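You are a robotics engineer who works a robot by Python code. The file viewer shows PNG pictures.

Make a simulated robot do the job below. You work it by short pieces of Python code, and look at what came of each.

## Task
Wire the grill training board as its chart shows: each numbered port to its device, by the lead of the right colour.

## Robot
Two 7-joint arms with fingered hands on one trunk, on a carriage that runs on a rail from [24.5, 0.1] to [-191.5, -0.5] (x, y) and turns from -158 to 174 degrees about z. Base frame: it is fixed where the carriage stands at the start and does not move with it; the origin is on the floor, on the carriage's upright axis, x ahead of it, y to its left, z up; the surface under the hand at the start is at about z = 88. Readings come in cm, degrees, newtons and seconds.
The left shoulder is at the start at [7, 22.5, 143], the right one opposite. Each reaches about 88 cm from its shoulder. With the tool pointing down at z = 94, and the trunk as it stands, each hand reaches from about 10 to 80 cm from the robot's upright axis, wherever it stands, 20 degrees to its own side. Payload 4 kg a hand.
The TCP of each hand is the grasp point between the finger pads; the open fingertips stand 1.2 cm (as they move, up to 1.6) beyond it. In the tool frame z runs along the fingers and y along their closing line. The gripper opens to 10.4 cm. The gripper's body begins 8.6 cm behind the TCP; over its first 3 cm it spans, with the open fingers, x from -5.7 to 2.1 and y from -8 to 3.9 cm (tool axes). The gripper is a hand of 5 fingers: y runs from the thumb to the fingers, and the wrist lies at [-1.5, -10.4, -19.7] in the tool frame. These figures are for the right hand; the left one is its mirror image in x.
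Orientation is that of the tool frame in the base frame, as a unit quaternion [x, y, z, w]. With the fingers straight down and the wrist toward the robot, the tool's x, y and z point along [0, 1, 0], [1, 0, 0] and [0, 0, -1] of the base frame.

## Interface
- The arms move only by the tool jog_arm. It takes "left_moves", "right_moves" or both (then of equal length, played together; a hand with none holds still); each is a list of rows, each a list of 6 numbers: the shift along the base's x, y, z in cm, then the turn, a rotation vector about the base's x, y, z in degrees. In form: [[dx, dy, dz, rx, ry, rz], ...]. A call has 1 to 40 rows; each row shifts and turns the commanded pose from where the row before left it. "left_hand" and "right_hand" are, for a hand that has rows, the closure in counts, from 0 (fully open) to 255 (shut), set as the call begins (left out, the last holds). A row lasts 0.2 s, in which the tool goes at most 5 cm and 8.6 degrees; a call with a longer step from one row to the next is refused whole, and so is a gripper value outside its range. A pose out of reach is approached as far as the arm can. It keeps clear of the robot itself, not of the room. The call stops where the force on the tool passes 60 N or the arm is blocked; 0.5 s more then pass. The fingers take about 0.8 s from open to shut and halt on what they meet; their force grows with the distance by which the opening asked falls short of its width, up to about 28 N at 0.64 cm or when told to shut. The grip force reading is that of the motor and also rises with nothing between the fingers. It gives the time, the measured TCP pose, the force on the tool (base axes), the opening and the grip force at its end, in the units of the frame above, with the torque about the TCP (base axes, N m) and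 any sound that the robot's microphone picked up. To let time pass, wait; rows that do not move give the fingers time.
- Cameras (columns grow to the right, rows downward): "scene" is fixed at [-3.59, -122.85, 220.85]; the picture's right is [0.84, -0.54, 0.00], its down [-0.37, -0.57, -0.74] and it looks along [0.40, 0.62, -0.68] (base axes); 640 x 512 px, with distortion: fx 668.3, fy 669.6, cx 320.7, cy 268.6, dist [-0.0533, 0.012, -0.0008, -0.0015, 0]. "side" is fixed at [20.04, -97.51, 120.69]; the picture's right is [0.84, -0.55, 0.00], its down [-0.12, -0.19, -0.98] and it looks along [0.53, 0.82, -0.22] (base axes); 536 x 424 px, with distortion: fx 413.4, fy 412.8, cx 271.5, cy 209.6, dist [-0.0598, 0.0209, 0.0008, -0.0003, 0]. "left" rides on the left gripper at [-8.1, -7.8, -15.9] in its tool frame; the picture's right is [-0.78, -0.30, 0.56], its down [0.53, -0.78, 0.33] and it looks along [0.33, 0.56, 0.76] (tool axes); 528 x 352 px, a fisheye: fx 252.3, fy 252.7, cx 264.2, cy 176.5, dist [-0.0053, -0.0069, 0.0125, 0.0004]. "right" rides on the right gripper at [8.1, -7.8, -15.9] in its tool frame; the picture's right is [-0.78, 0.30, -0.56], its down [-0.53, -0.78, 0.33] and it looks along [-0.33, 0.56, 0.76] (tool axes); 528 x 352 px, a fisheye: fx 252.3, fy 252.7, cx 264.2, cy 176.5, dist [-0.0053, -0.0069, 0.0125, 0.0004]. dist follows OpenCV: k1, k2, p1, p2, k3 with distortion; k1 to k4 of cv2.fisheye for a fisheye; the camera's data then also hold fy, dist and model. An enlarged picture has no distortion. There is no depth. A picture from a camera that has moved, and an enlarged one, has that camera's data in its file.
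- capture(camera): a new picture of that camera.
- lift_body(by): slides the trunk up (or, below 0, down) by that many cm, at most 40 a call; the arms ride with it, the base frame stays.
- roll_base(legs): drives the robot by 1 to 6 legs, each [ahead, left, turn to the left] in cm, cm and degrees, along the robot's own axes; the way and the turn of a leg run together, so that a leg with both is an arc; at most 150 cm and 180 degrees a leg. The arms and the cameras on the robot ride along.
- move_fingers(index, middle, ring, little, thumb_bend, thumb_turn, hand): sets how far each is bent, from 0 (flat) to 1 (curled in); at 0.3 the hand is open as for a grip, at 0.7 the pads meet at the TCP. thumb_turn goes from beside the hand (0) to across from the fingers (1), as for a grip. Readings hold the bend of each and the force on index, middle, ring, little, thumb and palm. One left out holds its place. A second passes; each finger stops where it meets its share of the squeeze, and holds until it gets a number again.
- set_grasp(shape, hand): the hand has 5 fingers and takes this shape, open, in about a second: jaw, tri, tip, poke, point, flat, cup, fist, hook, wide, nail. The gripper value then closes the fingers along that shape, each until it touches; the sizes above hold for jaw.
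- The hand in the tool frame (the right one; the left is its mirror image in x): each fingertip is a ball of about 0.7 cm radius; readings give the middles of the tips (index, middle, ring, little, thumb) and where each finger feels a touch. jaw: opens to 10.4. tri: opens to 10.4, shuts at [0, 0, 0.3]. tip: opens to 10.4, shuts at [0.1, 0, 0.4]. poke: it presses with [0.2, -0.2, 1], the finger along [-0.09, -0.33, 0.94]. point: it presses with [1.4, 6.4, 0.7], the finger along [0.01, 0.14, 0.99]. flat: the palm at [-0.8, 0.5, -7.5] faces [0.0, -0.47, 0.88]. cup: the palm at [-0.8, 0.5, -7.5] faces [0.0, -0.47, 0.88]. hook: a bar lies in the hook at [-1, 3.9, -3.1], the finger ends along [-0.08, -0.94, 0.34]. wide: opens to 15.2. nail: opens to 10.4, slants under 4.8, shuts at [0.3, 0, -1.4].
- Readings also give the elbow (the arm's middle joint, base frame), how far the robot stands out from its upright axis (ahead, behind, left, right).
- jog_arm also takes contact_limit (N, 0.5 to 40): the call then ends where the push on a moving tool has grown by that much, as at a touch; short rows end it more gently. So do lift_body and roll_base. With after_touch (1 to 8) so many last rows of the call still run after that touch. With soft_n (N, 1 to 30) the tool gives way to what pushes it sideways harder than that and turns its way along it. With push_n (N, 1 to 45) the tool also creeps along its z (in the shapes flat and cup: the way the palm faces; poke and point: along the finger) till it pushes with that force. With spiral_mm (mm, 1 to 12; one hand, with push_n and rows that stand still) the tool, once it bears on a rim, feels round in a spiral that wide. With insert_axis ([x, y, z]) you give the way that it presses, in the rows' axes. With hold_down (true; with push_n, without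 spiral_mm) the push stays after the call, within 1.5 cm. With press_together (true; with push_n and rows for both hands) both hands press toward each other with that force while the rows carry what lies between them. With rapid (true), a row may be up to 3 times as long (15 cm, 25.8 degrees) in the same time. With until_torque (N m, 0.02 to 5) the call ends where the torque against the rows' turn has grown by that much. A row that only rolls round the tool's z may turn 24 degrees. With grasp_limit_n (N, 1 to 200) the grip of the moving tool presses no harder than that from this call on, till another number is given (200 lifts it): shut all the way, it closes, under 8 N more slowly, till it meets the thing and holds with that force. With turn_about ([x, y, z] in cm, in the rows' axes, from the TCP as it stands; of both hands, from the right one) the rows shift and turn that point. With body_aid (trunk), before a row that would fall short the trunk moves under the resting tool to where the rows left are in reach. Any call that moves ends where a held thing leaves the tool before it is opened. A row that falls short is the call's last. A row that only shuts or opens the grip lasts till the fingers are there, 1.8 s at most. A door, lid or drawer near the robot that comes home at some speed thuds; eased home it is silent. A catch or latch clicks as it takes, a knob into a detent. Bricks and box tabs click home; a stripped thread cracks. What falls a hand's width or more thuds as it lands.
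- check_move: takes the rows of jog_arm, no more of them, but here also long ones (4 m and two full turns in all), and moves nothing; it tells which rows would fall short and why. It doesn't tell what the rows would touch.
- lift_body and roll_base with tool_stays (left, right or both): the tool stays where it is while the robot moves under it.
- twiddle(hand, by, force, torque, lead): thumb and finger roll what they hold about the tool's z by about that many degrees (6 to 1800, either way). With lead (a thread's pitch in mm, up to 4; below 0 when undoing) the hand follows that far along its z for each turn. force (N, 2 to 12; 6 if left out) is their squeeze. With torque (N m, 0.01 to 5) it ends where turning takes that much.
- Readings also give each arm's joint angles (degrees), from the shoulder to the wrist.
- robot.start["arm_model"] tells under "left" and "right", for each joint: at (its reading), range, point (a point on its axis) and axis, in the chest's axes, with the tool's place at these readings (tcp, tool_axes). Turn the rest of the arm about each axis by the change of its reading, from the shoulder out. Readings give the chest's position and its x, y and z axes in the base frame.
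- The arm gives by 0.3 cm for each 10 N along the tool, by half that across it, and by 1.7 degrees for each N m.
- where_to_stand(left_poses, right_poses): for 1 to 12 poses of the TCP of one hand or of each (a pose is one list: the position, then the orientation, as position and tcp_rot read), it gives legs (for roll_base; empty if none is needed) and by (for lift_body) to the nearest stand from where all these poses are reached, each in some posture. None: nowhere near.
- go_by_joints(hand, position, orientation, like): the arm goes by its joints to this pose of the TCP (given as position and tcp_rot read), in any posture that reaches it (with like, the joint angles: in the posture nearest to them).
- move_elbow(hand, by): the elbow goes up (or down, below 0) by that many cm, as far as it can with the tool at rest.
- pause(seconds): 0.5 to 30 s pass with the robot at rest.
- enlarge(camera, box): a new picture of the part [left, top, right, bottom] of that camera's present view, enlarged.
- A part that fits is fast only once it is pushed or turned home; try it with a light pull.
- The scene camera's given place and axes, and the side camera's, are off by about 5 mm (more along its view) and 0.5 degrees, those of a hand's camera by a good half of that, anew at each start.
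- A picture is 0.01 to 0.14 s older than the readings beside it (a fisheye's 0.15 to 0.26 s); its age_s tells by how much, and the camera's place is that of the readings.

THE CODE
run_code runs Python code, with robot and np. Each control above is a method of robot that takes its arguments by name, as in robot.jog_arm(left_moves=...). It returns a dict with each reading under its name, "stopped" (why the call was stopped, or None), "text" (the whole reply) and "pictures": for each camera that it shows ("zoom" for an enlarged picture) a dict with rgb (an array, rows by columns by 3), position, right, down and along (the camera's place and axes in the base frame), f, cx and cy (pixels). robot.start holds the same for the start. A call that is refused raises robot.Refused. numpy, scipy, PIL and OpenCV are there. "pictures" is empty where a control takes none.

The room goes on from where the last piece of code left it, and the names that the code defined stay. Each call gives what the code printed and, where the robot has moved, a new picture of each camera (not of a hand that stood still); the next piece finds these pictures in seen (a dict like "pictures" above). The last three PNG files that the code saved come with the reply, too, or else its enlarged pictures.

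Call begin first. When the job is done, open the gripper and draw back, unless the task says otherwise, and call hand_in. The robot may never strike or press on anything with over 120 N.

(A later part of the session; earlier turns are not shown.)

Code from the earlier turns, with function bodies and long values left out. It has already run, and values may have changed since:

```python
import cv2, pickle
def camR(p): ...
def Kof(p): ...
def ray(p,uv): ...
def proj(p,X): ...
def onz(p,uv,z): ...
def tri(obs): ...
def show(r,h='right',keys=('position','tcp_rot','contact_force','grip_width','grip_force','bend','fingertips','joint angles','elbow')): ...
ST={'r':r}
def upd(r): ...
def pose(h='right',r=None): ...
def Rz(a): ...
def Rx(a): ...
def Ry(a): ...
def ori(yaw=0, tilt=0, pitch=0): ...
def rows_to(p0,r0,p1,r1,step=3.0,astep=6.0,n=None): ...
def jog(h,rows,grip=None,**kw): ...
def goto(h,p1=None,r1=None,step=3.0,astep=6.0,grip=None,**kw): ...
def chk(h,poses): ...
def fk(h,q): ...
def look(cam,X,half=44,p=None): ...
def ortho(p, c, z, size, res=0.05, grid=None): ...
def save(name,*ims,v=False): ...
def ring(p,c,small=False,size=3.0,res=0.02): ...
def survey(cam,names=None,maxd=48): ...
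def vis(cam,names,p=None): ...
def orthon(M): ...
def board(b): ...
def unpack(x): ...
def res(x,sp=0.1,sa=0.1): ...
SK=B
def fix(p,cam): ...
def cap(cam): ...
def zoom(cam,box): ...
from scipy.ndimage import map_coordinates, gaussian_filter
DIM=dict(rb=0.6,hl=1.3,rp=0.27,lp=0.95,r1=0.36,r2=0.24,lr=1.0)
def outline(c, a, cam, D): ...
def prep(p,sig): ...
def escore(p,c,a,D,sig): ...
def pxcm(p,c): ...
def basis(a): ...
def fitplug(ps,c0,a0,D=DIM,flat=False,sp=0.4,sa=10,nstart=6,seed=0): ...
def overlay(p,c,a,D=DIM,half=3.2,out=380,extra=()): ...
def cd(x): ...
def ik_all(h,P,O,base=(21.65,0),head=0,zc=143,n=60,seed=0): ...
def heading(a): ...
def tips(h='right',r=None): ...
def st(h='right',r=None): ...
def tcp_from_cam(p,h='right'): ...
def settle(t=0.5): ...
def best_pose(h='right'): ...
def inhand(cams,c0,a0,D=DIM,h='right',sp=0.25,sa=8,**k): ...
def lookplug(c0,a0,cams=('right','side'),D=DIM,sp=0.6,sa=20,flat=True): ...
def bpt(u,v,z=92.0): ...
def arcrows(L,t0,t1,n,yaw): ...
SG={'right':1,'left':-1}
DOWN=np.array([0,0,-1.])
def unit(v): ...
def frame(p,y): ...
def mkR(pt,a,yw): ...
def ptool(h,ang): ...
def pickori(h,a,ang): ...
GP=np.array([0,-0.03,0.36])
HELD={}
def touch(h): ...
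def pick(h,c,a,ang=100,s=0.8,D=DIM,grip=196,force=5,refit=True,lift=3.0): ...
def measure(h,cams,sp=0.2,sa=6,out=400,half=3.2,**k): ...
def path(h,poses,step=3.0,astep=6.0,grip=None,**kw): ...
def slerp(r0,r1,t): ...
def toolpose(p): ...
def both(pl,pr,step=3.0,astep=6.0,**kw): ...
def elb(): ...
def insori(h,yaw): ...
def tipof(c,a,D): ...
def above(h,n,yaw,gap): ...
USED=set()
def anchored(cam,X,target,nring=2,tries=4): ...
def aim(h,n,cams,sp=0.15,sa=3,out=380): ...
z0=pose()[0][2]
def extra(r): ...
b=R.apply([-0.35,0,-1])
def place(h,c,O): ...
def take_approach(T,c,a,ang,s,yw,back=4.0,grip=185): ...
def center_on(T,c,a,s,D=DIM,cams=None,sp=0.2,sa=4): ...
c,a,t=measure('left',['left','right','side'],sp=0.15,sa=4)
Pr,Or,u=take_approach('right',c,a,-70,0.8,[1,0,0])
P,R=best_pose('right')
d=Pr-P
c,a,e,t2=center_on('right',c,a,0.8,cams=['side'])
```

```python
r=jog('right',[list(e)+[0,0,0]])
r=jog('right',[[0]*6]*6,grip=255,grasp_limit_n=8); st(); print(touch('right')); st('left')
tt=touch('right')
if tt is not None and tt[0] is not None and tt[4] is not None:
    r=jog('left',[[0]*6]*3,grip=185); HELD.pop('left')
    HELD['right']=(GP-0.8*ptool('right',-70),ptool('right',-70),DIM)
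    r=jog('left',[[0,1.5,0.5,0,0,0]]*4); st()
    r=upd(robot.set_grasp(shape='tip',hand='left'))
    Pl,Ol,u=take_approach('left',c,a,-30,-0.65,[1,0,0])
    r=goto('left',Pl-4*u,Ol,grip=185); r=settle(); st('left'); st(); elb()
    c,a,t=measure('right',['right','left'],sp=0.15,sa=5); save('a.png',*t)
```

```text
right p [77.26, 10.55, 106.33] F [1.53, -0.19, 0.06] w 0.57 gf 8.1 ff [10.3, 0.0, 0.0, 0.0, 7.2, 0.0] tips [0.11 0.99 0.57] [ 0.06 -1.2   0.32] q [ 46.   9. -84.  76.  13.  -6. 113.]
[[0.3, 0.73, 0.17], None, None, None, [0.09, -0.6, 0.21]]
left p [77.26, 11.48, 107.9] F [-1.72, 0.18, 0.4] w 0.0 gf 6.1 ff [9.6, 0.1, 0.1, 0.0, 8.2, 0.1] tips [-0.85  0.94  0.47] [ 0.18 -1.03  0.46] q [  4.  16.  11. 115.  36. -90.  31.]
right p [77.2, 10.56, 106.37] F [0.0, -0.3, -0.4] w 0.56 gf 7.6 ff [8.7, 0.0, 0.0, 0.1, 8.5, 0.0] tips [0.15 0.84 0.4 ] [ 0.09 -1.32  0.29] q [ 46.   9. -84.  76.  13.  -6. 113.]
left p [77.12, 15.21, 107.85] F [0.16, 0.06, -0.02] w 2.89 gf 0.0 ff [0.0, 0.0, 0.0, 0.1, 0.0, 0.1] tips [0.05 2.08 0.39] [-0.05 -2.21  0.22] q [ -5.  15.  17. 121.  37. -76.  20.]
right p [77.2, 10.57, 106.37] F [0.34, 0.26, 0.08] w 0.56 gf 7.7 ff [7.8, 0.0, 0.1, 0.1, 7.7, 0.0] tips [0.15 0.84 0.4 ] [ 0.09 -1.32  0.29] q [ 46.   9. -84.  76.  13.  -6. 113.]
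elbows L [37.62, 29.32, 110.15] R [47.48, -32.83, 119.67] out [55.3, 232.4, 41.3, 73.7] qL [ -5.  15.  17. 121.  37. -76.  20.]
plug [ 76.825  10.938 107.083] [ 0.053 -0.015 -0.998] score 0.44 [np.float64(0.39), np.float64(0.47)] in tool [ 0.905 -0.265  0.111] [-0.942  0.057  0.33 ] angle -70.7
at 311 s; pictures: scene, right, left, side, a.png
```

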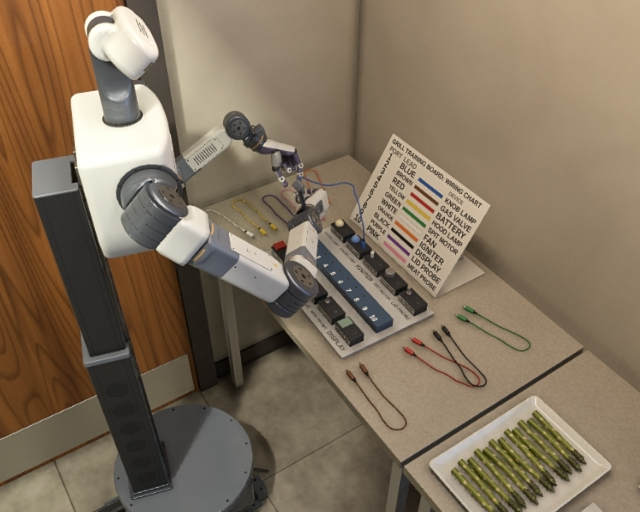

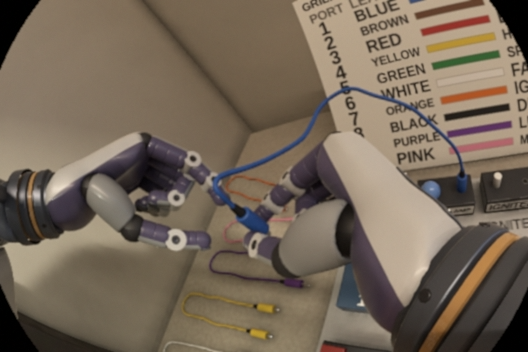

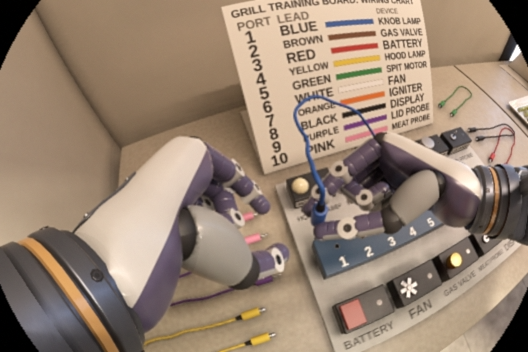

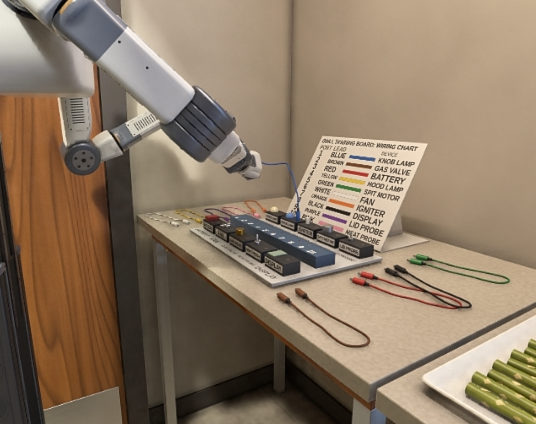

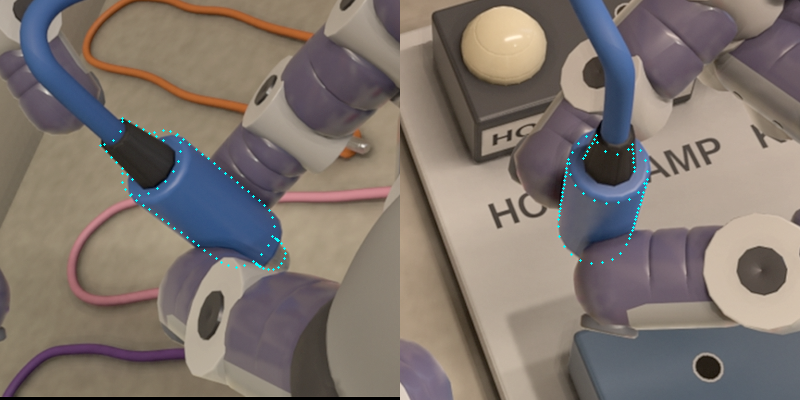

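```python
def held_ok(h):
    tt=touch(h); f=ST['r'][h+'_finger forces']; return tt is not None and tt[0] is not None and tt[4] is not None and f[0]>1.5 and f[4]>1.5
Pl,Ol,u=take_approach('left',c,a,-30,-0.65,[1,0,0]); P,R=best_pose('left'); d=Pl-P
r=jog('left',[list(d/5)+[0,0,0]]*5,contact_limit=3); r=settle()
c,a,e,t=center_on('left',c,a,-0.65,cams=['right'])
r=jog('left',[list(e)+[0,0,0]])
r=jog('left',[[0]*6]*6,grip=255,grasp_limit_n=10); st('left'); print(touch('left')); st()
if held_ok('left'):
    r=jog('right',[[0]*6]*3,grip=185); HELD.pop('right'); HELD['left']=(GP+0.65*ptool('left',-30),ptool('left',-30),DIM)
    r=jog('right',[[0,-1.5,0,0,0,0]]*4); r=settle(); st('left'); print(touch('left'))
    c,a,t2=measure('left',['left','right'],sp=0.15,sa=5); save('a.png',*t,*t2)
```

```text
center: plug [ 76.894  10.735 106.95 ] [ 0.064 -0.006 -0.998] score 0.47 err [ 0.086 -0.106  0.162]
left p [76.82, 10.8, 108.13] F [-0.59, 1.57, 0.97] w 1.45 gf 10.3 ff [6.7, 0.0, 0.1, 0.0, 8.7, 0.1] tips [-0.19  1.52  0.28] [ 0.01 -0.81  0.21] q [ -4.  14.  10. 122.  31. -75.  26.]
[[-0.01, 1.06, 0.28], None, None, None, [0.1, -0.33, 0.33]]
right p [77.18, 10.4, 106.31] F [0.68, -1.77, -0.06] w 0.57 gf 8.5 ff [8.9, 0.1, 0.1, 0.0, 9.7, 0.0] tips [0.07 1.01 0.52] [ 0.08 -1.19  0.34] q [ 46.   9. -84.  76.  13.  -5. 113.]
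left p [76.89, 10.79, 107.96] F [-0.11, 0.07, 0.04] w 1.45 gf 10.0 ff [7.6, 0.0, 0.0, 0.0, 7.5, 0.0] tips [-0.02  1.52  0.3 ] [-0.08 -0.68  0.19] q [ -4.  14.  10. 122.  31. -75.  26.]
[[-0.01, 1.11, 0.35], None, None, None, [0.01, -0.23, 0.17]]
plug [ 77.148  10.625 106.96 ] [-0.006 -0.007 -1.   ] score 0.44 [np.float64(0.35), np.float64(0.52)] in tool [0.369 0.262 0.996] [ 0.495 -0.019  0.869] angle 29.7
at 320 s; pictures: scene, right, left, side, a.png
```

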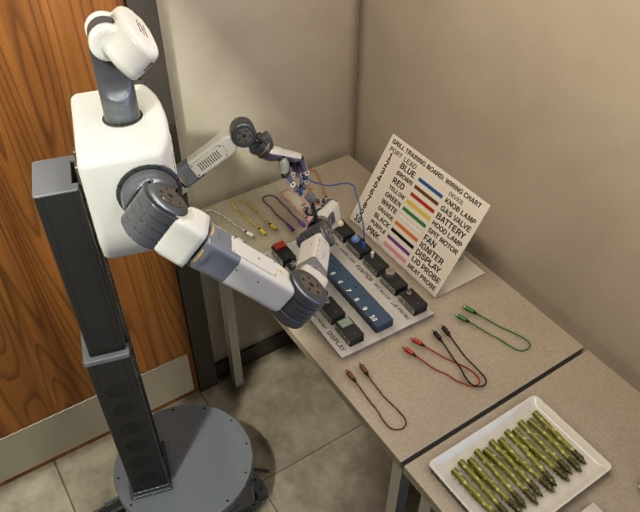

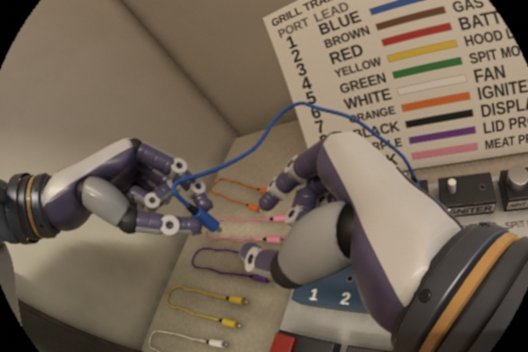

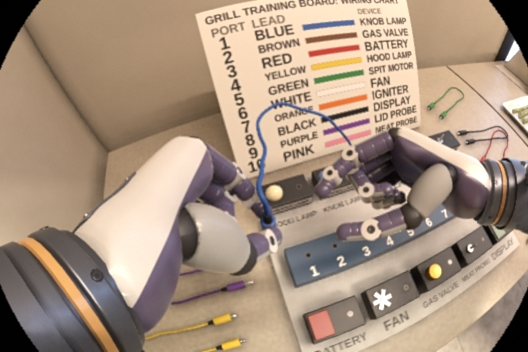

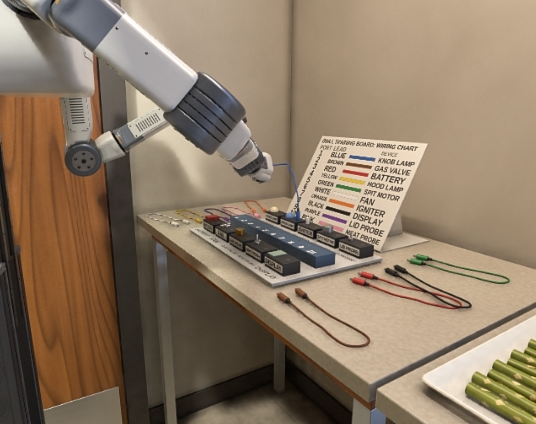

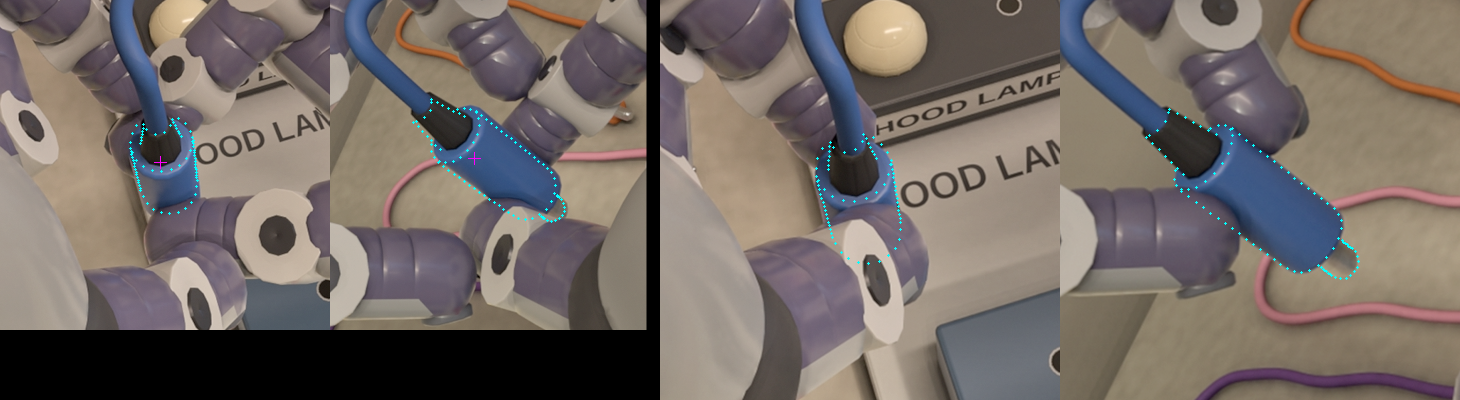

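```python
def fitrobust(ps,c0,a0,D,sp,sa,thr=0.24):
    c,a,s=fitplug(ps,c0,a0,D,sp=sp,sa=sa); sc=[escore(p,c,a,D,1.5) for p in ps]
    keep=[p for p,x in zip(ps,sc) if x>thr]
    if 0<len(keep)<len(ps): c,a,s=fitplug(keep,c,a,D,sp=sp/2,sa=sa/2,nstart=3)
    return c,a,s
def aim(h,n,cams,sp=0.15,sa=3,out=340):
    ct,at,D=HELD[h]; P,R=best_pose(h); c0,a0=P+R.apply(ct),R.apply(at)
    ps=[anchored(cm,c0+1.0*a0,n,nring=2 if cm==h else 1,tries=4 if cm!='side' else 3) for cm in cams]
    c,a,s=fitrobust(ps,c0,a0,D,sp,sa); HELD[h]=(R.inv().apply(c-P),R.inv().apply(a),D)
    T=tipof(c,a,D); print('tip-socket',T-SK[n],'axis',a,'scores',[round(float(escore(p,c,a,D,1.5)),2) for p in ps],'anch',[len(p['anch']) for p in ps])
    return c,a,T,[overlay(p,c+0.5*a,a,D,half=3.4,out=out,extra=[SK[n]]) if False else ovl2(p,c,a,D,SK[n],out) for p in ps]
def ovl2(p,c,a,D,X,out):
    k=pxcm(p,c); u=proj(p,c+0.8*a); s=out/(2*3.3*k); M=np.array([[s,0,out/2-s*u[0]],[0,s,out/2-s*u[1]]])
    im=cv2.warpAffine(p['rgb'],M,(out,out),flags=cv2.INTER_CUBIC); im=np.clip(255*(im/255.)**0.65,0,255).astype(np.uint8)
    P,_=outline(c,a,p['position'],D)
    for q in proj(p,P)[::2]: cv2.circle(im,(int(round(s*q[0]+M[0,2])),int(round(s*q[1]+M[1,2]))),1,(0,255,255),-1)
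    q=proj(p,X); cv2.drawMarker(im,(int(round(s*q[0]+M[0,2])),int(round(s*q[1]+M[1,2]))),(255,0,255),cv2.MARKER_CROSS,8,1)
    return im
r=goto('right',[72,-20,106],ori(0,40)); r=upd(robot.move_elbow(hand='right',by=5))
r=goto('left',*above('left',1,0,4.0)); elb()
r=goto('left',*above('left',1,0,1.0),step=1); r=settle(); st('left')
c,a,T,t=aim('left',1,['left','right','side']); save('a.png',*t)
```

```text
elbows L [36.39, 27.52, 110.1] R [44.49, -50.8, 140.84] out [57.7, 232.4, 35.6, 73.7] qL [ -6.  13.  -0. 111.  24. -58.  28.]
left p [77.5, 6.2, 96.36] F [-0.2, 0.18, -0.1] w 1.37 gf 10.3 ff [7.1, 0.1, 0.0, 0.0, 7.1, 0.1] tips [-0.04  1.52  0.29] [-0.14 -0.64  0.19] q [ -6.  12.  -1. 106.  25. -53.  26.]
tip-socket [ 0.074 -0.065  1.15 ] axis [-0.008 -0.008 -1.   ] scores [0.41, 0.42, 0.52] anch [2, 1, 0]
at 327 s; pictures: scene, right, left, side, a.png
```

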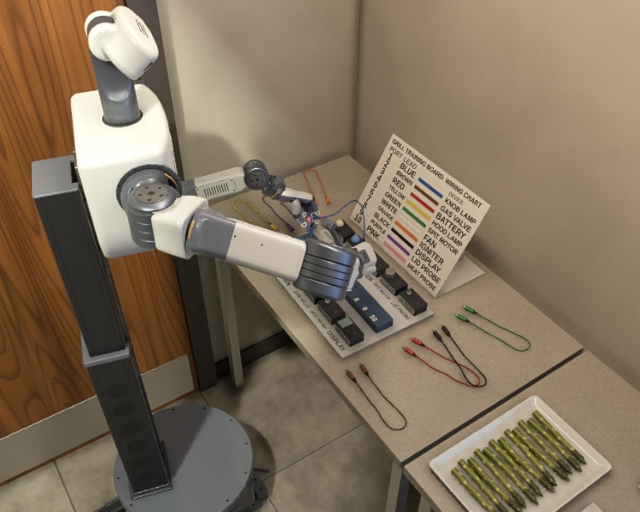

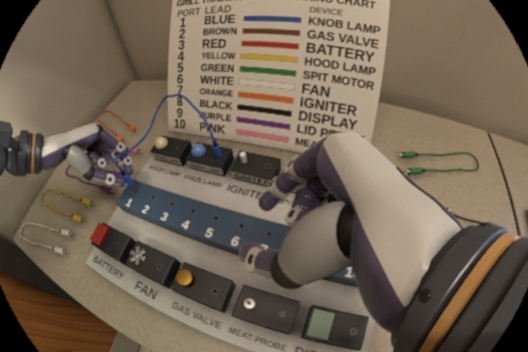

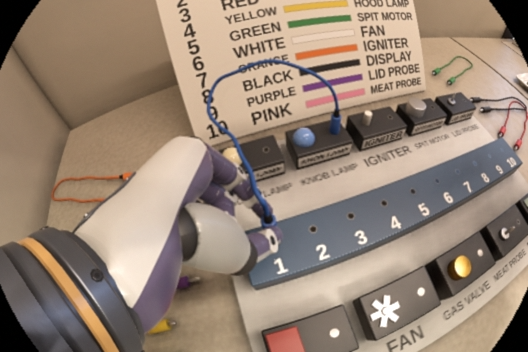

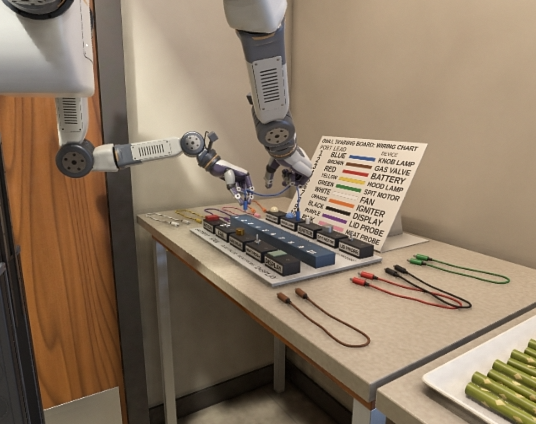

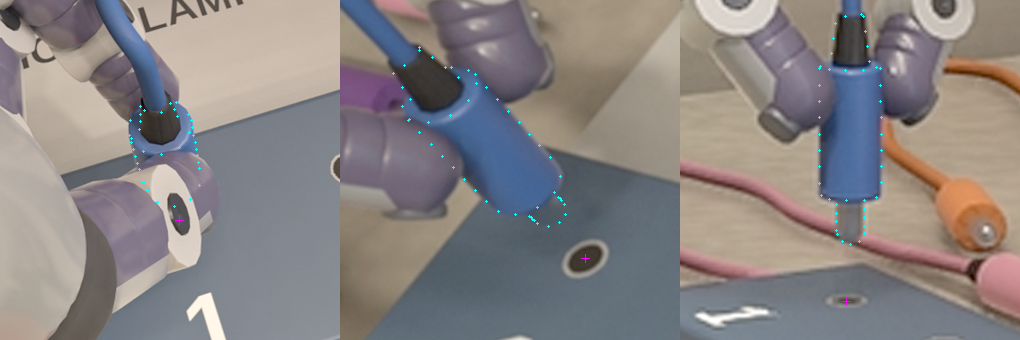

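```python
def heard(r): return [l for l in r['text'].split('\n') if l.startswith('heard')]
def push(h,n,T,fmax=18,grip=16,depth=0.95):
    d=SK[n]-T; log=[]; snap=False
    r=jog(h,[[d[0],d[1],d[2]+0.25,0,0,0]]+[[0]*6]*2); z0=pose(h)[0][2]-0.25; F0=np.array(r[h+'_mean force'])*0
    if r[h+'_mean force'][2]>2.5: print('early contact',r[h+'_mean force']); return False
    tight=False; after=0
    for i in range(16):
        dz=0.25 if i<2 else 0.2
        r=jog(h,[[0,0,-dz,0,0,0]]+[[0]*6]*2); F=np.array(r[h+'_mean force']); hd=heard(r)
        log.append('%.2f:%.1f(%.1f,%.1f)%s'%(z0-pose(h)[0][2],F[2],F[0],F[1],'*'+str(hd) if hd else ''))
        if r['stopped']: break
        if any('snap' in x or 'click' in x for x in hd): snap=True
        if snap:
            after+=1
            if after>=2 or F[2]>12: break
        if F[2]>fmax or np.hypot(F[0],F[1])>5: break
        if not tight and F[2]>3:
            r=jog(h,[[0]*6]*2,grip=255,grasp_limit_n=grip); tight=True
            if heard(r): log.append(str(heard(r)))
    print(' '.join(log)); st(h); return snap
def release(h,n,pull=True):
    for i in range(8):
        F=ST['r'].get(h+'_mean force',ST['r'][h+'_contact_force'])[2]
        if F<(-1.2 if pull else 1.5): break
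        r=jog(h,[[0,0,float(np.clip((F+2)*0.05,0.12,0.5)),0,0,0]]+[[0]*6]*2)
    print('pull',ST['r'][h+'_mean force'],heard(ST['r']))
    r=jog(h,[[0]*6]*3,grip=205)
    P,R=pose(h); b=R.apply([-0.25*SG[h],0,-1]); r=jog(h,[list(b*1.2)+[0,0,0]]*2+[list(b*2)+[0,0,0]]*2,contact_limit=5); USED.add(n); HELD.pop(h,None); st(h)
ok=push('left',1,T)
if ok: release('left',1)
save('a.png',look('side',SK[1]+[0,0,2],30)['rgb'])
```

```text
0.03:0.4(-0.1,-0.0) 0.28:1.5(0.2,-0.2) 0.46:2.9(-0.0,-0.0) 0.40:4.9(-0.2,-0.1) 0.54:5.1(0.1,-0.1) 0.70:7.6(0.1,0.3) 0.68:9.3(-0.4,0.2) 0.83:10.8(-0.3,0.3) 0.98:14.2(-0.8,0.4) 1.09:15.9(-1.6,0.1) 1.29:14.7(-1.9,0.7)*['heard: snap']
left p [77.63, 6.42, 94.06] F [-1.85, 0.73, 14.65] w 1.39 gf 16.3 ff [14.4, 0.0, 0.0, 0.1, 17.0, 0.0] tips [0.04 1.52 0.25] [-0.32 -0.6   0.25] q [ -7.  12.  -1. 101.  26. -48.  24.]
pull [-0.84, -0.92, -3.29] []
left p [77.32, 10.9, 99.55] F [0.0, 0.2, 0.0] w 2.05 gf 0.1 ff [0.0, 0.0, 0.0, 0.1, 0.1, 0.0] tips [-0.02  1.71  0.39] [ 0.03 -1.93  0.3 ] q [ -9.  18.   4. 111.  32. -57.  25.]
at 347 s; pictures: scene, left, side, a.png
```

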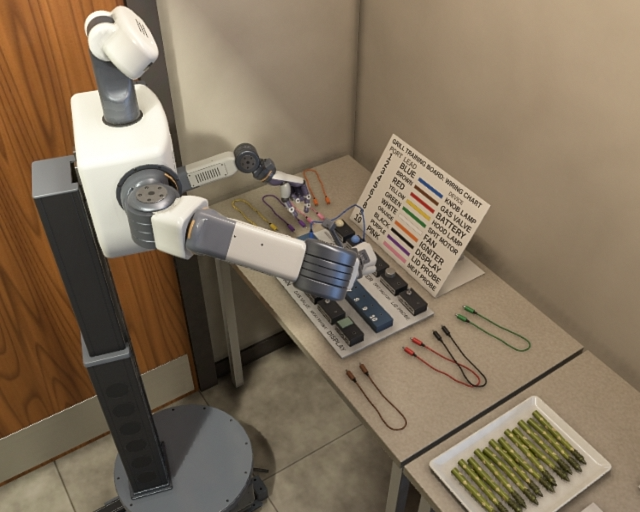

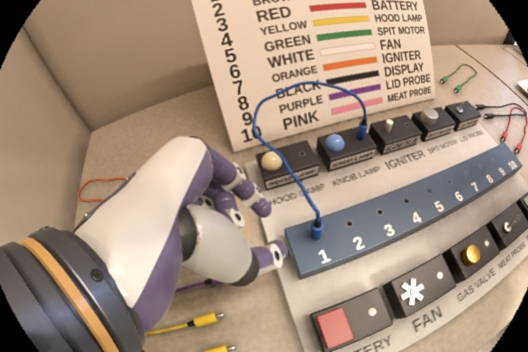

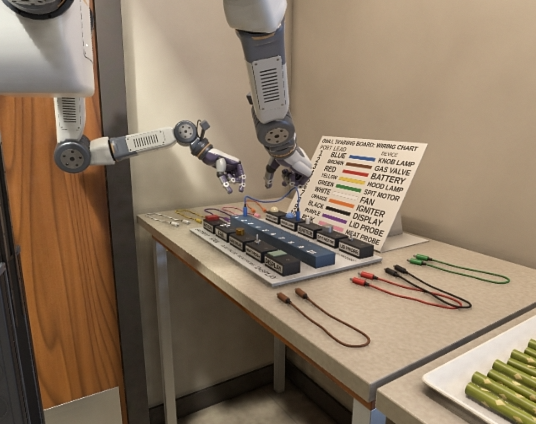

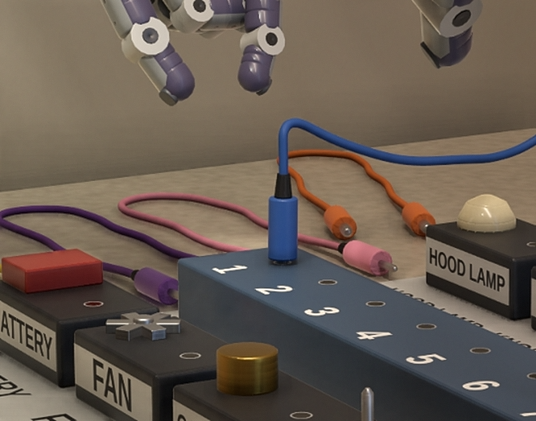

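```python
def seat(n,cams=('side',),D=DIM,half=22,out=330):
    c0=SK[n]+[0,0,D['hl']]; ps=[look(cm,c0,half if cm=='side' else 44) for cm in cams]
    D2=dict(D,lp=0.01,rp=0.3); c,a,s=fitplug(ps,c0,DOWN,D2,sp=0.08,sa=2,nstart=3); print('seat',n,'off',c-c0,'axis',a,round(s,2))
    return [np.clip(255*(cv2.resize(crop(p,c0,2.6),(out,out),interpolation=cv2.INTER_CUBIC)/255.)**0.65,0,255).astype(np.uint8) for p in ps]
def crop(p,c,half):
    k=pxcm(p,c); u=proj(p,c); n=int(2*half*k); return cv2.getRectSubPix(p['rgb'],(n,n),(float(u[0]),float(u[1])))
save('a.png',*seat(1,('side','right','left')),*seat('knob',('side','left')))
```

```text
seat 1 off [0.119 0.09  0.161] axis [-0.034 -0.01  -0.999] 0.46
seat knob off [ 0.007  0.013 -0.074] axis [-0.016 -0.032 -0.999] 0.53
at 347 s; pictures: a.png
```

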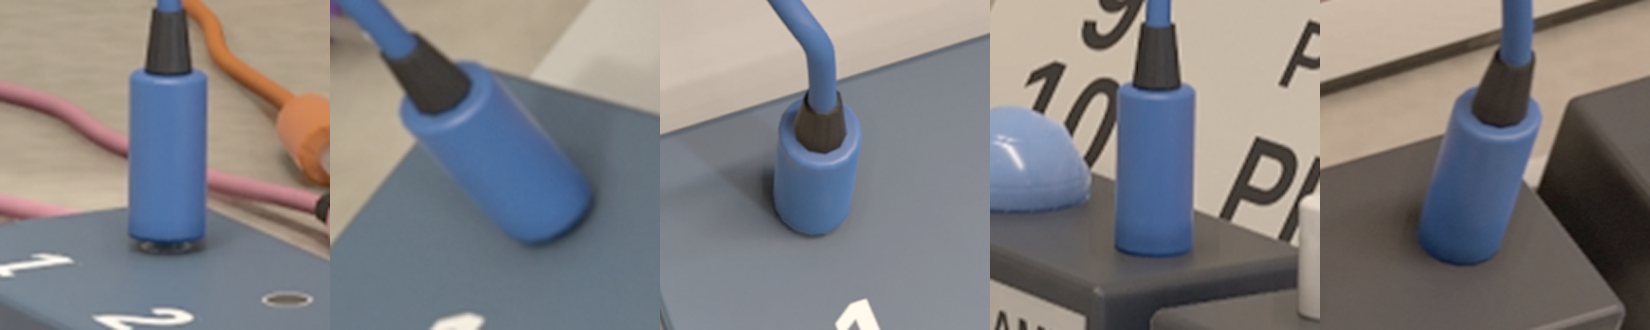

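```python
def press_home(h,fmax=20,n=9):
    log=[]; z0=pose(h)[0][2]
    for i in range(n):
        F=ST['r'].get(h+'_mean force',ST['r'][h+'_contact_force'])
        if F[2]>fmax: break
        lat=np.array(F[:2])*0.04 if np.hypot(F[0],F[1])>1.2 else np.zeros(2)
        r=jog(h,[[lat[0],lat[1],-float(np.clip((fmax+1.5-F[2])*0.06,0.15,0.4)),0,0,0]]+[[0]*6]*2); F=r[h+'_mean force']
        log.append('%.2f:%.1f(%.1f,%.1f)%s'%(z0-pose(h)[0][2],F[2],F[0],F[1],heard(r) or ''))
        if r['stopped'] or np.hypot(F[0],F[1])>6: break
    print(' '.join(log))
def regrip_push(h,n,yaw,D=DIM,dz=0.15,ang=-30):
    c=SK[n]+[0,0,D['hl']+dz]; P,O,u=take_approach(h,c,DOWN,ang,-0.6,Rz(yaw).apply([1,0,0]))
    r=goto(h,P-2.5*u+[0,0,3],O,grip=200); r=goto(h,P-1.5*u,O,step=1.2,contact_limit=4); r=goto(h,P,O,step=0.6,contact_limit=4); r=settle()
    c,a,e,t=center_on(h,c,DOWN,-0.6,D,sp=0.12,sa=2); r=jog(h,[list(e)+[0,0,0]])
    r=jog(h,[[0]*6]*5,grip=255,grasp_limit_n=18); st(h)
    if held_ok(h): press_home(h)
    release(h,n,pull=False)
regrip_push('left',1,0)
save('a.png',*seat(1,('side','right')))
```

```text
center: plug [77.645  6.175 93.484] [-0.046 -0.005 -0.999] score 0.53 err [-0.039 -0.135  0.072]
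left p [77.65, 6.27, 94.52] F [0.93, -0.11, 0.04] w 0.76 gf 17.6 ff [17.8, 0.0, 0.0, 0.0, 16.5, 0.1] tips [-0.16  1.04  0.44] [-0.03 -1.    0.25] q [ -6.  12.  -2. 102.  26. -51.  25.]
0.12:3.8(1.5,-0.6) 0.34:9.0(0.0,0.1) 0.54:12.8(0.4,0.6) 0.58:17.5(-1.2,1.9) 0.50:20.7(-1.6,0.8)
pull [2.42, -1.89, 0.83] []
left p [77.66, 10.98, 98.86] F [-0.4, -0.2, -0.1] w 2.2 gf 0.1 ff [0.1, 0.0, 0.0, 0.0, 0.0, 0.0] tips [-0.06  1.8   0.34] [ 0.01 -1.81  0.31] q [ -8.  19.   3. 109.  32. -56.  25.]
seat 1 off [ 0.025  0.057 -0.071] axis [-0.018 -0.043 -0.999] 0.5
at 364 s; pictures: scene, left, side, a.png
```

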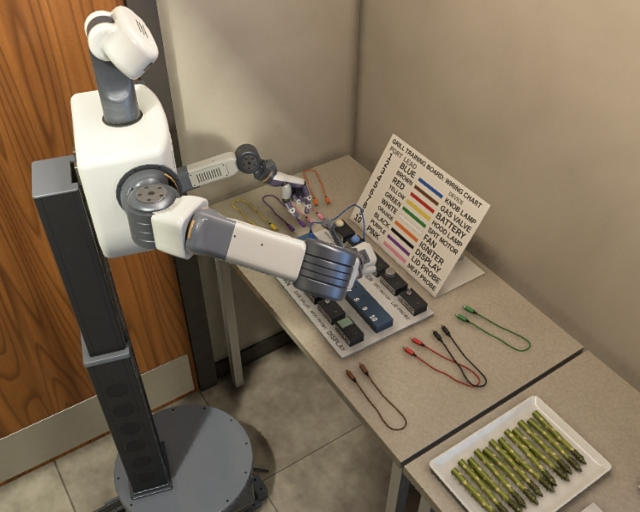

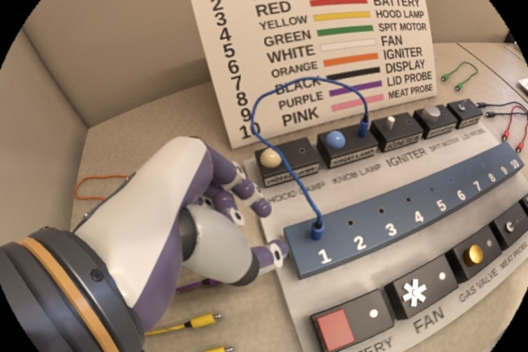

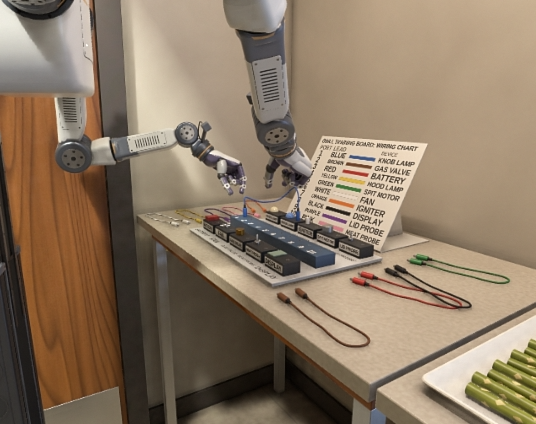

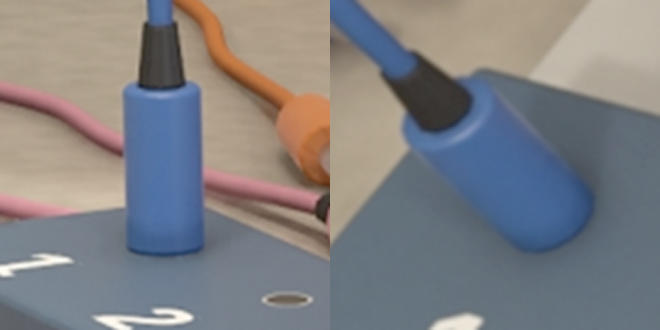

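```python
def scoremap(p,c0,a0,D):
    k=pxcm(p,c0); s=min(1.0,16.0/k); im=cv2.resize(p['rgb'],None,fx=s,fy=s,interpolation=cv2.INTER_AREA); sig=max(1.0,0.09*k*s)
    g=cv2.GaussianBlur(np.sqrt(im.astype(np.float32)+4),(0,0),sig); gx=cv2.Sobel(g,cv2.CV_32F,1,0)*sig/8; gy=cv2.Sobel(g,cv2.CV_32F,0,1)*sig/8
    P,T=outline(c0,a0,p['position'],D); uv=proj(p,P); t=proj(p,P+0.01*T)-uv; t/=np.linalg.norm(t,axis=1)[:,None]+1e-9; off=(uv-proj(p,c0))*s
    acc=np.zeros(im.shape[:2],np.float32); H,W=acc.shape
    for o,tt in zip(off,t):
        e=np.maximum(np.linalg.norm(-tt[1]*gx+tt[0]*gy,axis=2)-np.linalg.norm(tt[0]*gx+tt[1]*gy,axis=2),0); e=(e/(e+0.6)).astype(np.float32)
        acc+=cv2.warpAffine(e,np.array([[1,0,-o[0]],[0,1,-o[1]]],np.float32),(W,H))
    return acc/len(off),s
def search3d(ps,c0,axes,D,rng=(3.5,3.5,3.5),st_=0.14):
    g=np.stack(np.meshgrid(*[np.arange(-x,x+1e-6,st_) for x in rng],indexing='ij'),-1).reshape(-1,3)+c0; best=(-1,)
    uvs=[proj(p,g) for p in ps]
    for a0 in axes:
        tot=0
        for p,uv in zip(ps,uvs):
            m,s=scoremap(p,c0,unit(a0),D); m=cv2.dilate(m,np.ones((3,3),np.uint8)); tot=tot+map_coordinates(m,[(uv[:,1]+.5)*s-.5,(uv[:,0]+.5)*s-.5],order=1,cval=0)
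        i=np.argmax(tot)
        if tot[i]>best[0]: best=(tot[i],g[i],unit(a0))
    return best[1],best[2],best[0]/len(ps)
def findflat(c0,hd,cams,D=DIM,rng=1.5,dh=(0,),z=88.6):
    c0=np.r_[c0[:2],z]; ps=[look(cm,c0,50) for cm in cams]
    c,a,s=search3d(ps,c0,[Rz(hd+d).apply([1,0,0]) for d in dh],D,(rng,rng,0),0.1); c,a,s=fitplug(ps,c,a,D,flat=True,sp=0.15,sa=8,nstart=3)
    print('plug',c,'heading %.1f score %.2f'%(heading(a),s)); return c,a,[overlay(p,c,a,D,half=4,out=330) for p in ps]
r=goto('left',[72,14,108],ori(0,-30),grip=185); elb()
r=upd(robot.move_elbow(hand='right',by=-20))
r=path('right',[([68,-36,104],ori(0,10)),([65,-43,97],ori(0,0))],grip=196); r=settle(); elb()
c,a,t=findflat([63.9,-39.8],87,['right','side'],dh=(-8,0,8))
ok=pick('right',c,a,90,s=0.0,force=6,refit=False)
if ok:
    c1,a1,t2=measure('right',['right','side'],out=330); save('a.png',*t,*t2)
```

```text
elbows L [33.43, 35.55, 112.9] R [44.64, -50.99, 141.03] out [57.6, 232.4, 43.4, 73.7] qL [-16.  24.  12. 129.  38. -69.  32.]
elbows L [34.0, 35.21, 112.57] R [28.67, -55.42, 132.01] out [55.6, 232.4, 43.1, 73.7] qL [-16.  24.  12. 129.  38. -70.  32.]
plug [ 63.75  -40.234  88.6  ] heading 83.3 score 0.53
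right p [63.78, -40.22, 89.22] F [-0.2, -0.2, 3.1] w 2.49 gf 0.0 ff [0.3, 0.1, 0.0, 0.1, 3.3, 0.0] tips [-0.06  1.93  0.4 ] [-0.04 -2.    0.31] q [ 35.  56. -79.  95.  14. -35.  67.]
right p [63.94, -40.1, 89.31] F [-0.2, -0.15, 4.02] w 1.18 gf 6.2 ff [7.1, 0.0, 0.0, 0.0, 4.2, 0.0] tips [0.09 1.14 0.35] [-0.03 -1.2   0.23] q [ 35.  56. -79.  95.  13. -35.  67.]
[[0.17, 0.83, 0.83], None, None, None, [0.12, -0.64, 0.32]]
right p [63.72, -40.16, 91.94] F [0.35, -0.35, 0.05] w 1.03 gf 5.9 ff [4.6, 0.1, 0.0, 0.0, 4.3, 0.0] tips [0.13 1.01 0.47] [-0.03 -1.2   0.23] q [ 37.  59. -79. 100.  16. -38.  66.]
plug [ 63.352 -40.17   91.312] [0.049 0.999 0.014] score 0.38 [np.float64(0.34), np.float64(0.44)] in tool [ 0.003 -0.253  0.623] [ 0.997 -0.078 -0.015] angle 90.9
at 378 s; pictures: scene, right, left, side, a.png
```

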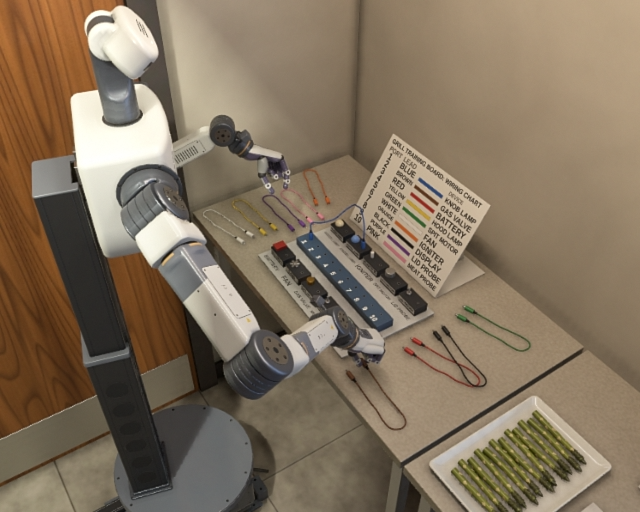

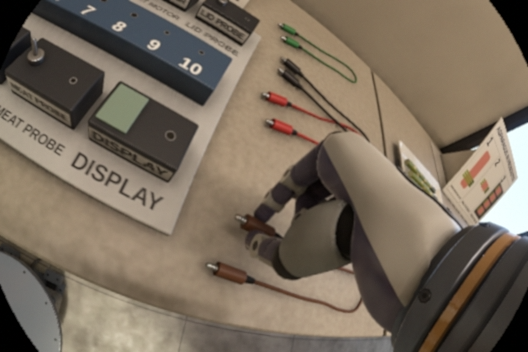

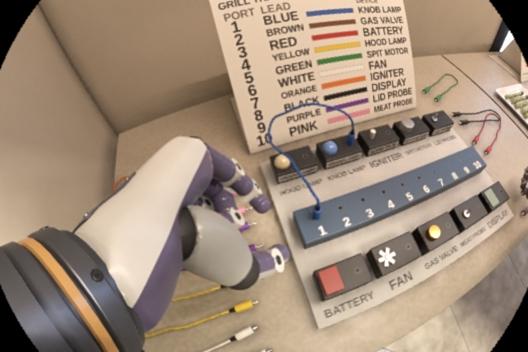

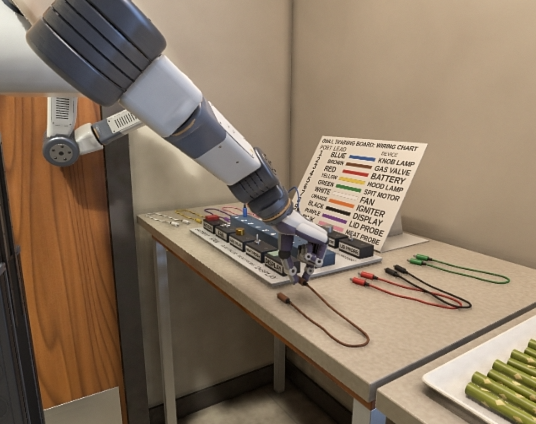

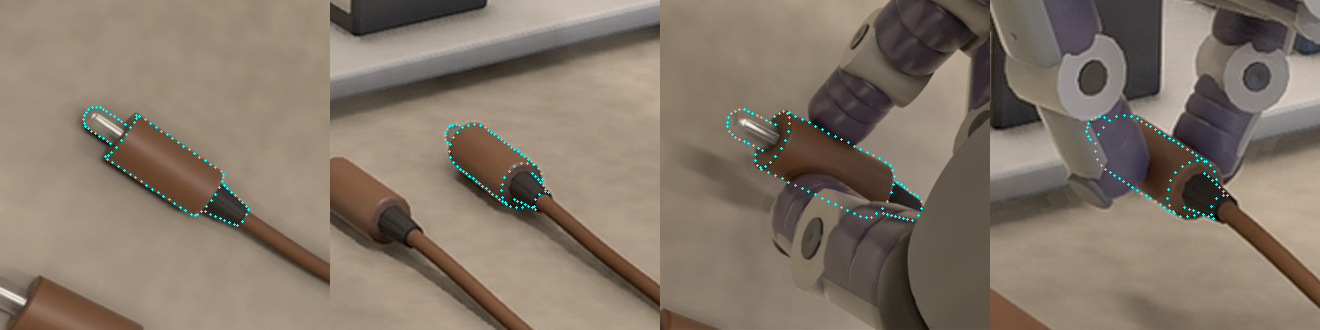

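```python
UP=-DOWN
def hang_ori(h,lean=10):
    ct,at,D=HELD[h]; return mkR(at,Rx(-SG[h]*lean).apply(UP),[1,0,0])
OH=hang_ori('right'); print(OH.apply([0,0,1]))
pp=[([66,-47,108],ori(0,25)),([67,-42,130],slerp(ori(0,25),OH,0.8)),([67,-38,145],OH),([67,-24,145],OH)]
print(chk('right',pp)['text'])
r=goto('left',[70,2,108],ori(0,-30)); r=upd(robot.move_elbow(hand='left',by=-5)); elb()
r=path('right',pp[:3],step=2.0,astep=5); r=path('right',pp[3:],step=1.0); st(); elb()
r=goto('left',[67,-13,105],ori(0,-30),grip=180); r=settle(2); elb()
def findhang(T,G,D,dz=40.0,off=(0,0,0),cams=None):
    c0=pose(G)[0]+[0,0,-dz]+np.array(off,float)
    ps=[look(T,c0,80),look('side',c0,50)]+[look(cm,c0,50) for cm in (cams or [])]
    c,a,s=search3d(ps,c0,[DOWN],D,(4,4,4),0.16); print('search',c,round(s,2),'rel',c-pose(G)[0])
    ps=[look(T,c,44),look('side',c,45)]
    c,a,s=fitrobust(ps,c,a,D,0.2,6); print('hang',c,a,[round(float(escore(p,c,a,D,1.5)),2) for p in ps]); return c,a,[overlay(p,c,a,D,half=4,out=330) for p in ps]
c,a,t=findhang('left','right',DIM); save('a.png',*t)
```

```text
[-0.001  0.982 -0.189]
every row is in reach
right fingertips at the last pose, as now bent (base frame): [[68.0, -23.7, 145.0], [66.8, -29.9, 145.3], [66.3, -31.0, 143.8], [66.1, -31.6, 142.7], [65.8, -23.9, 145.1]]
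goto residual [ 0.33 -0.07  0.28] 0.5
elbows L [33.4, 24.33, 109.41] R [29.06, -53.81, 127.8] out [53.4, 232.4, 31.2, 73.7] qL [-10.   6.  -5. 132.  13. -76.  36.]
right p [67.13, -24.16, 144.98] F [0.3, -0.2, 0.3] w 1.17 gf 6.4 ff [4.3, 0.0, 0.0, 0.0, 4.0, 0.0] tips [0.04 1.05 0.28] [ 0.1  -1.24  0.13] q [ 80.  72. -70. 117. 138. -32.  41.]
elbows L [33.4, 24.54, 109.73] R [28.19, -57.12, 141.8] out [54.5, 232.4, 31.2, 73.7] qL [-10.   6.  -5. 132.  13. -75.  35.]
elbows L [42.26, 24.42, 109.7] R [28.13, -57.3, 141.63] out [54.5, 232.4, 35.4, 73.7] qL [  6.  12. -42. 119.  -7. -73.  71.]
search [ 66.18 -24.62 105.43] 0.58 rel [ -0.96  -0.48 -39.68]
hang [ 66.18  -24.673 105.334] [-0.002 -0.011 -1.   ] [0.72, 0.53]
at 393 s; pictures: scene, right, left, side, a.png
```

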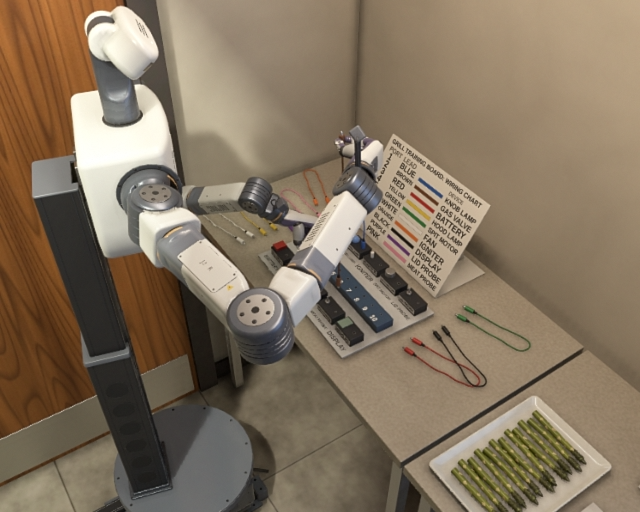

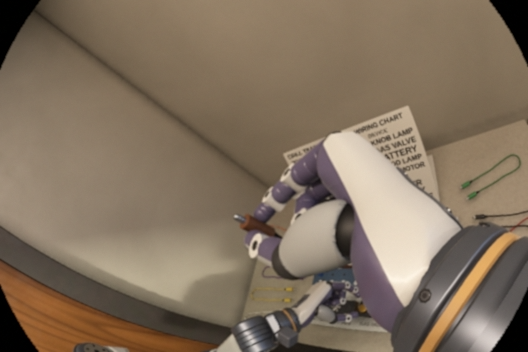

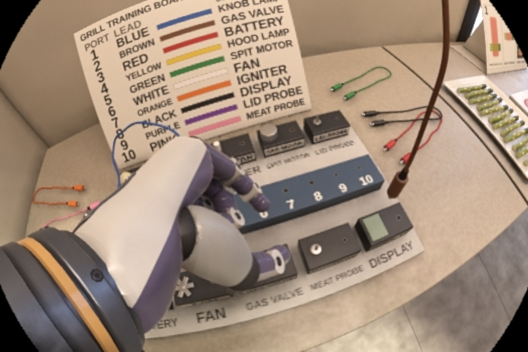

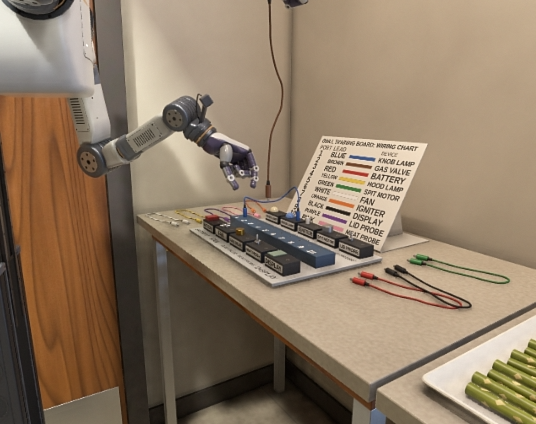

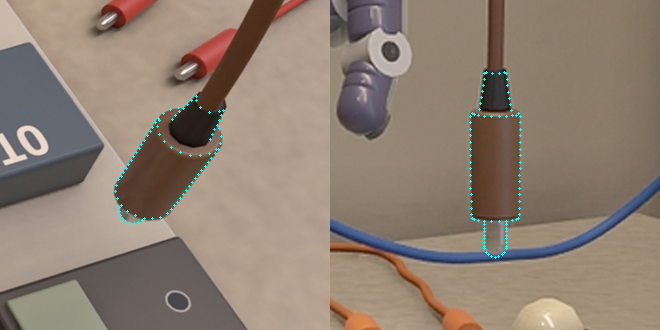

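```python
def take_hanging(T,c,a,D,s=-0.55,ang=-30,yaw=0,force=10):
    P,O,u=take_approach(T,c,a,ang,s,Rz(yaw).apply([1,0,0]))
    r=goto(T,P-3.5*u,O,step=2,grip=180); p,R=best_pose(T); d=P-p
    r=jog(T,[list(d/5)+[0,0,0]]*5); r=settle(0.8)
    for k in range(2):
        z=look(T,c,44); c2,a2,sc=fitplug([z],c,a,D,sp=0.2,sa=3); v=unit(c2-z['position']); c2=c2+v*(c[2]-c2[2])/v[2]
        p,R=toolpose(z); e=c2+s*a2-(p+R.apply(GP)); print('take err',e,'score %.2f'%sc); t=[overlay(z,c2,a2,D,out=330,extra=[p+R.apply(GP)])]
        if sc<0.35: print('poor fit'); return False,t
        if np.linalg.norm(e)>0.04: r=jog(T,[list(e)+[0,0,0]])
        if np.linalg.norm(e)<0.35: break
        r=settle(0.6); c=c2
    r=jog(T,[[0]*6]*6,grip=255,grasp_limit_n=force); st(T); print(touch(T))
    if held_ok(T):
        f=np.array(ST['r'][T+'_fingertips']); at=R.inv().apply(a2); HELD[T]=(GP+[0,(f[0,1]+f[4,1])/2,0]-s*at,at,D); return True,t
    return False,t
def high_ori(h):
    ct,at,D=HELD[h]; return mkR(at,unit([1,0,-0.1]),[0,-1,0] if h=='left' else [0,1,0])
ok,t=take_hanging('left',c,a,DIM)
if ok:
    OL=high_ori('left'); print(OL.apply([0,0,1]),OL.apply([0,1,0]))
    print(chk('left',[([68,-6,122],slerp(pose('left')[1],OL,0.6)),([71,-16,141],OL)])['text'])
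    r=both(([68,-8,118],slerp(pose('left')[1],OL,0.5)),([67,-28,134],OH),step=2.5); elb()
    r=both(([70,-8,132],OL),([67,-30,124],OH),step=2.5); elb()
    r=both(([71,-16,141],OL),([66,-23,119],OH),step=2.0); r=settle(); elb(); st('left'); st()
```

```text
take err [0.007 0.213 0.034] score 0.61
left p [66.1, -24.2, 106.22] F [-0.04, 0.0, -0.07] w 0.91 gf 10.2 ff [9.3, 0.0, 0.0, 0.0, 9.3, 0.0] tips [-0.13  1.02  0.38] [-0.01 -1.23  0.24] q [ 17.   0. -54. 105. -12. -77.  82.]
[[-0.07, 0.66, 0.45], None, None, None, [0.01, -0.58, 0.28]]
[ 0.805 -0.007 -0.593] [-0.008 -1.     0.001]
every row is in reach
left fingertips at the last pose, as now bent (base frame): [[71.4, -17.0, 140.7], [66.9, -15.6, 145.1], [67.4, -15.3, 146.9], [67.6, -15.3, 148.1], [71.3, -14.8, 140.9]]
elbows L [57.85, 29.94, 118.64] R [26.21, -57.29, 138.19] out [55.5, 232.4, 45.0, 73.7] qL [ 35.  29. -58. 137.   5. -88.  38.]
elbows L [67.17, 29.66, 131.43] R [25.2, -55.69, 131.8] out [55.7, 232.4, 46.9, 73.7] qL [ 66.  33. -62. 141.  30. -89.  -5.]
elbows L [69.93, 18.78, 137.58] R [25.8, -54.17, 127.77] out [53.2, 232.4, 37.4, 73.7] qL [ 79.  16. -58. 126.  38. -96.  -6.]
left p [70.95, -16.05, 140.91] F [0.15, 0.32, 0.0] w 0.78 gf 9.7 ff [9.3, 0.1, 0.1, 0.0, 9.3, 0.0] tips [-0.2   1.12  0.46] [-0.09 -1.11  0.41] q [ 79.  16. -58. 126.  38. -96.  -6.]
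right p [66.04, -23.22, 119.09] F [0.09, 0.13, 0.22] w 0.78 gf 6.4 ff [4.6, 0.0, 0.0, 0.1, 4.2, 0.0] tips [0.12 0.99 0.46] [-0.06 -1.18  0.33] q [ 27.  61. -49. 109. 140. -28.   2.]
at 408 s; pictures: scene, right, left, side, 754_zoom.png
```

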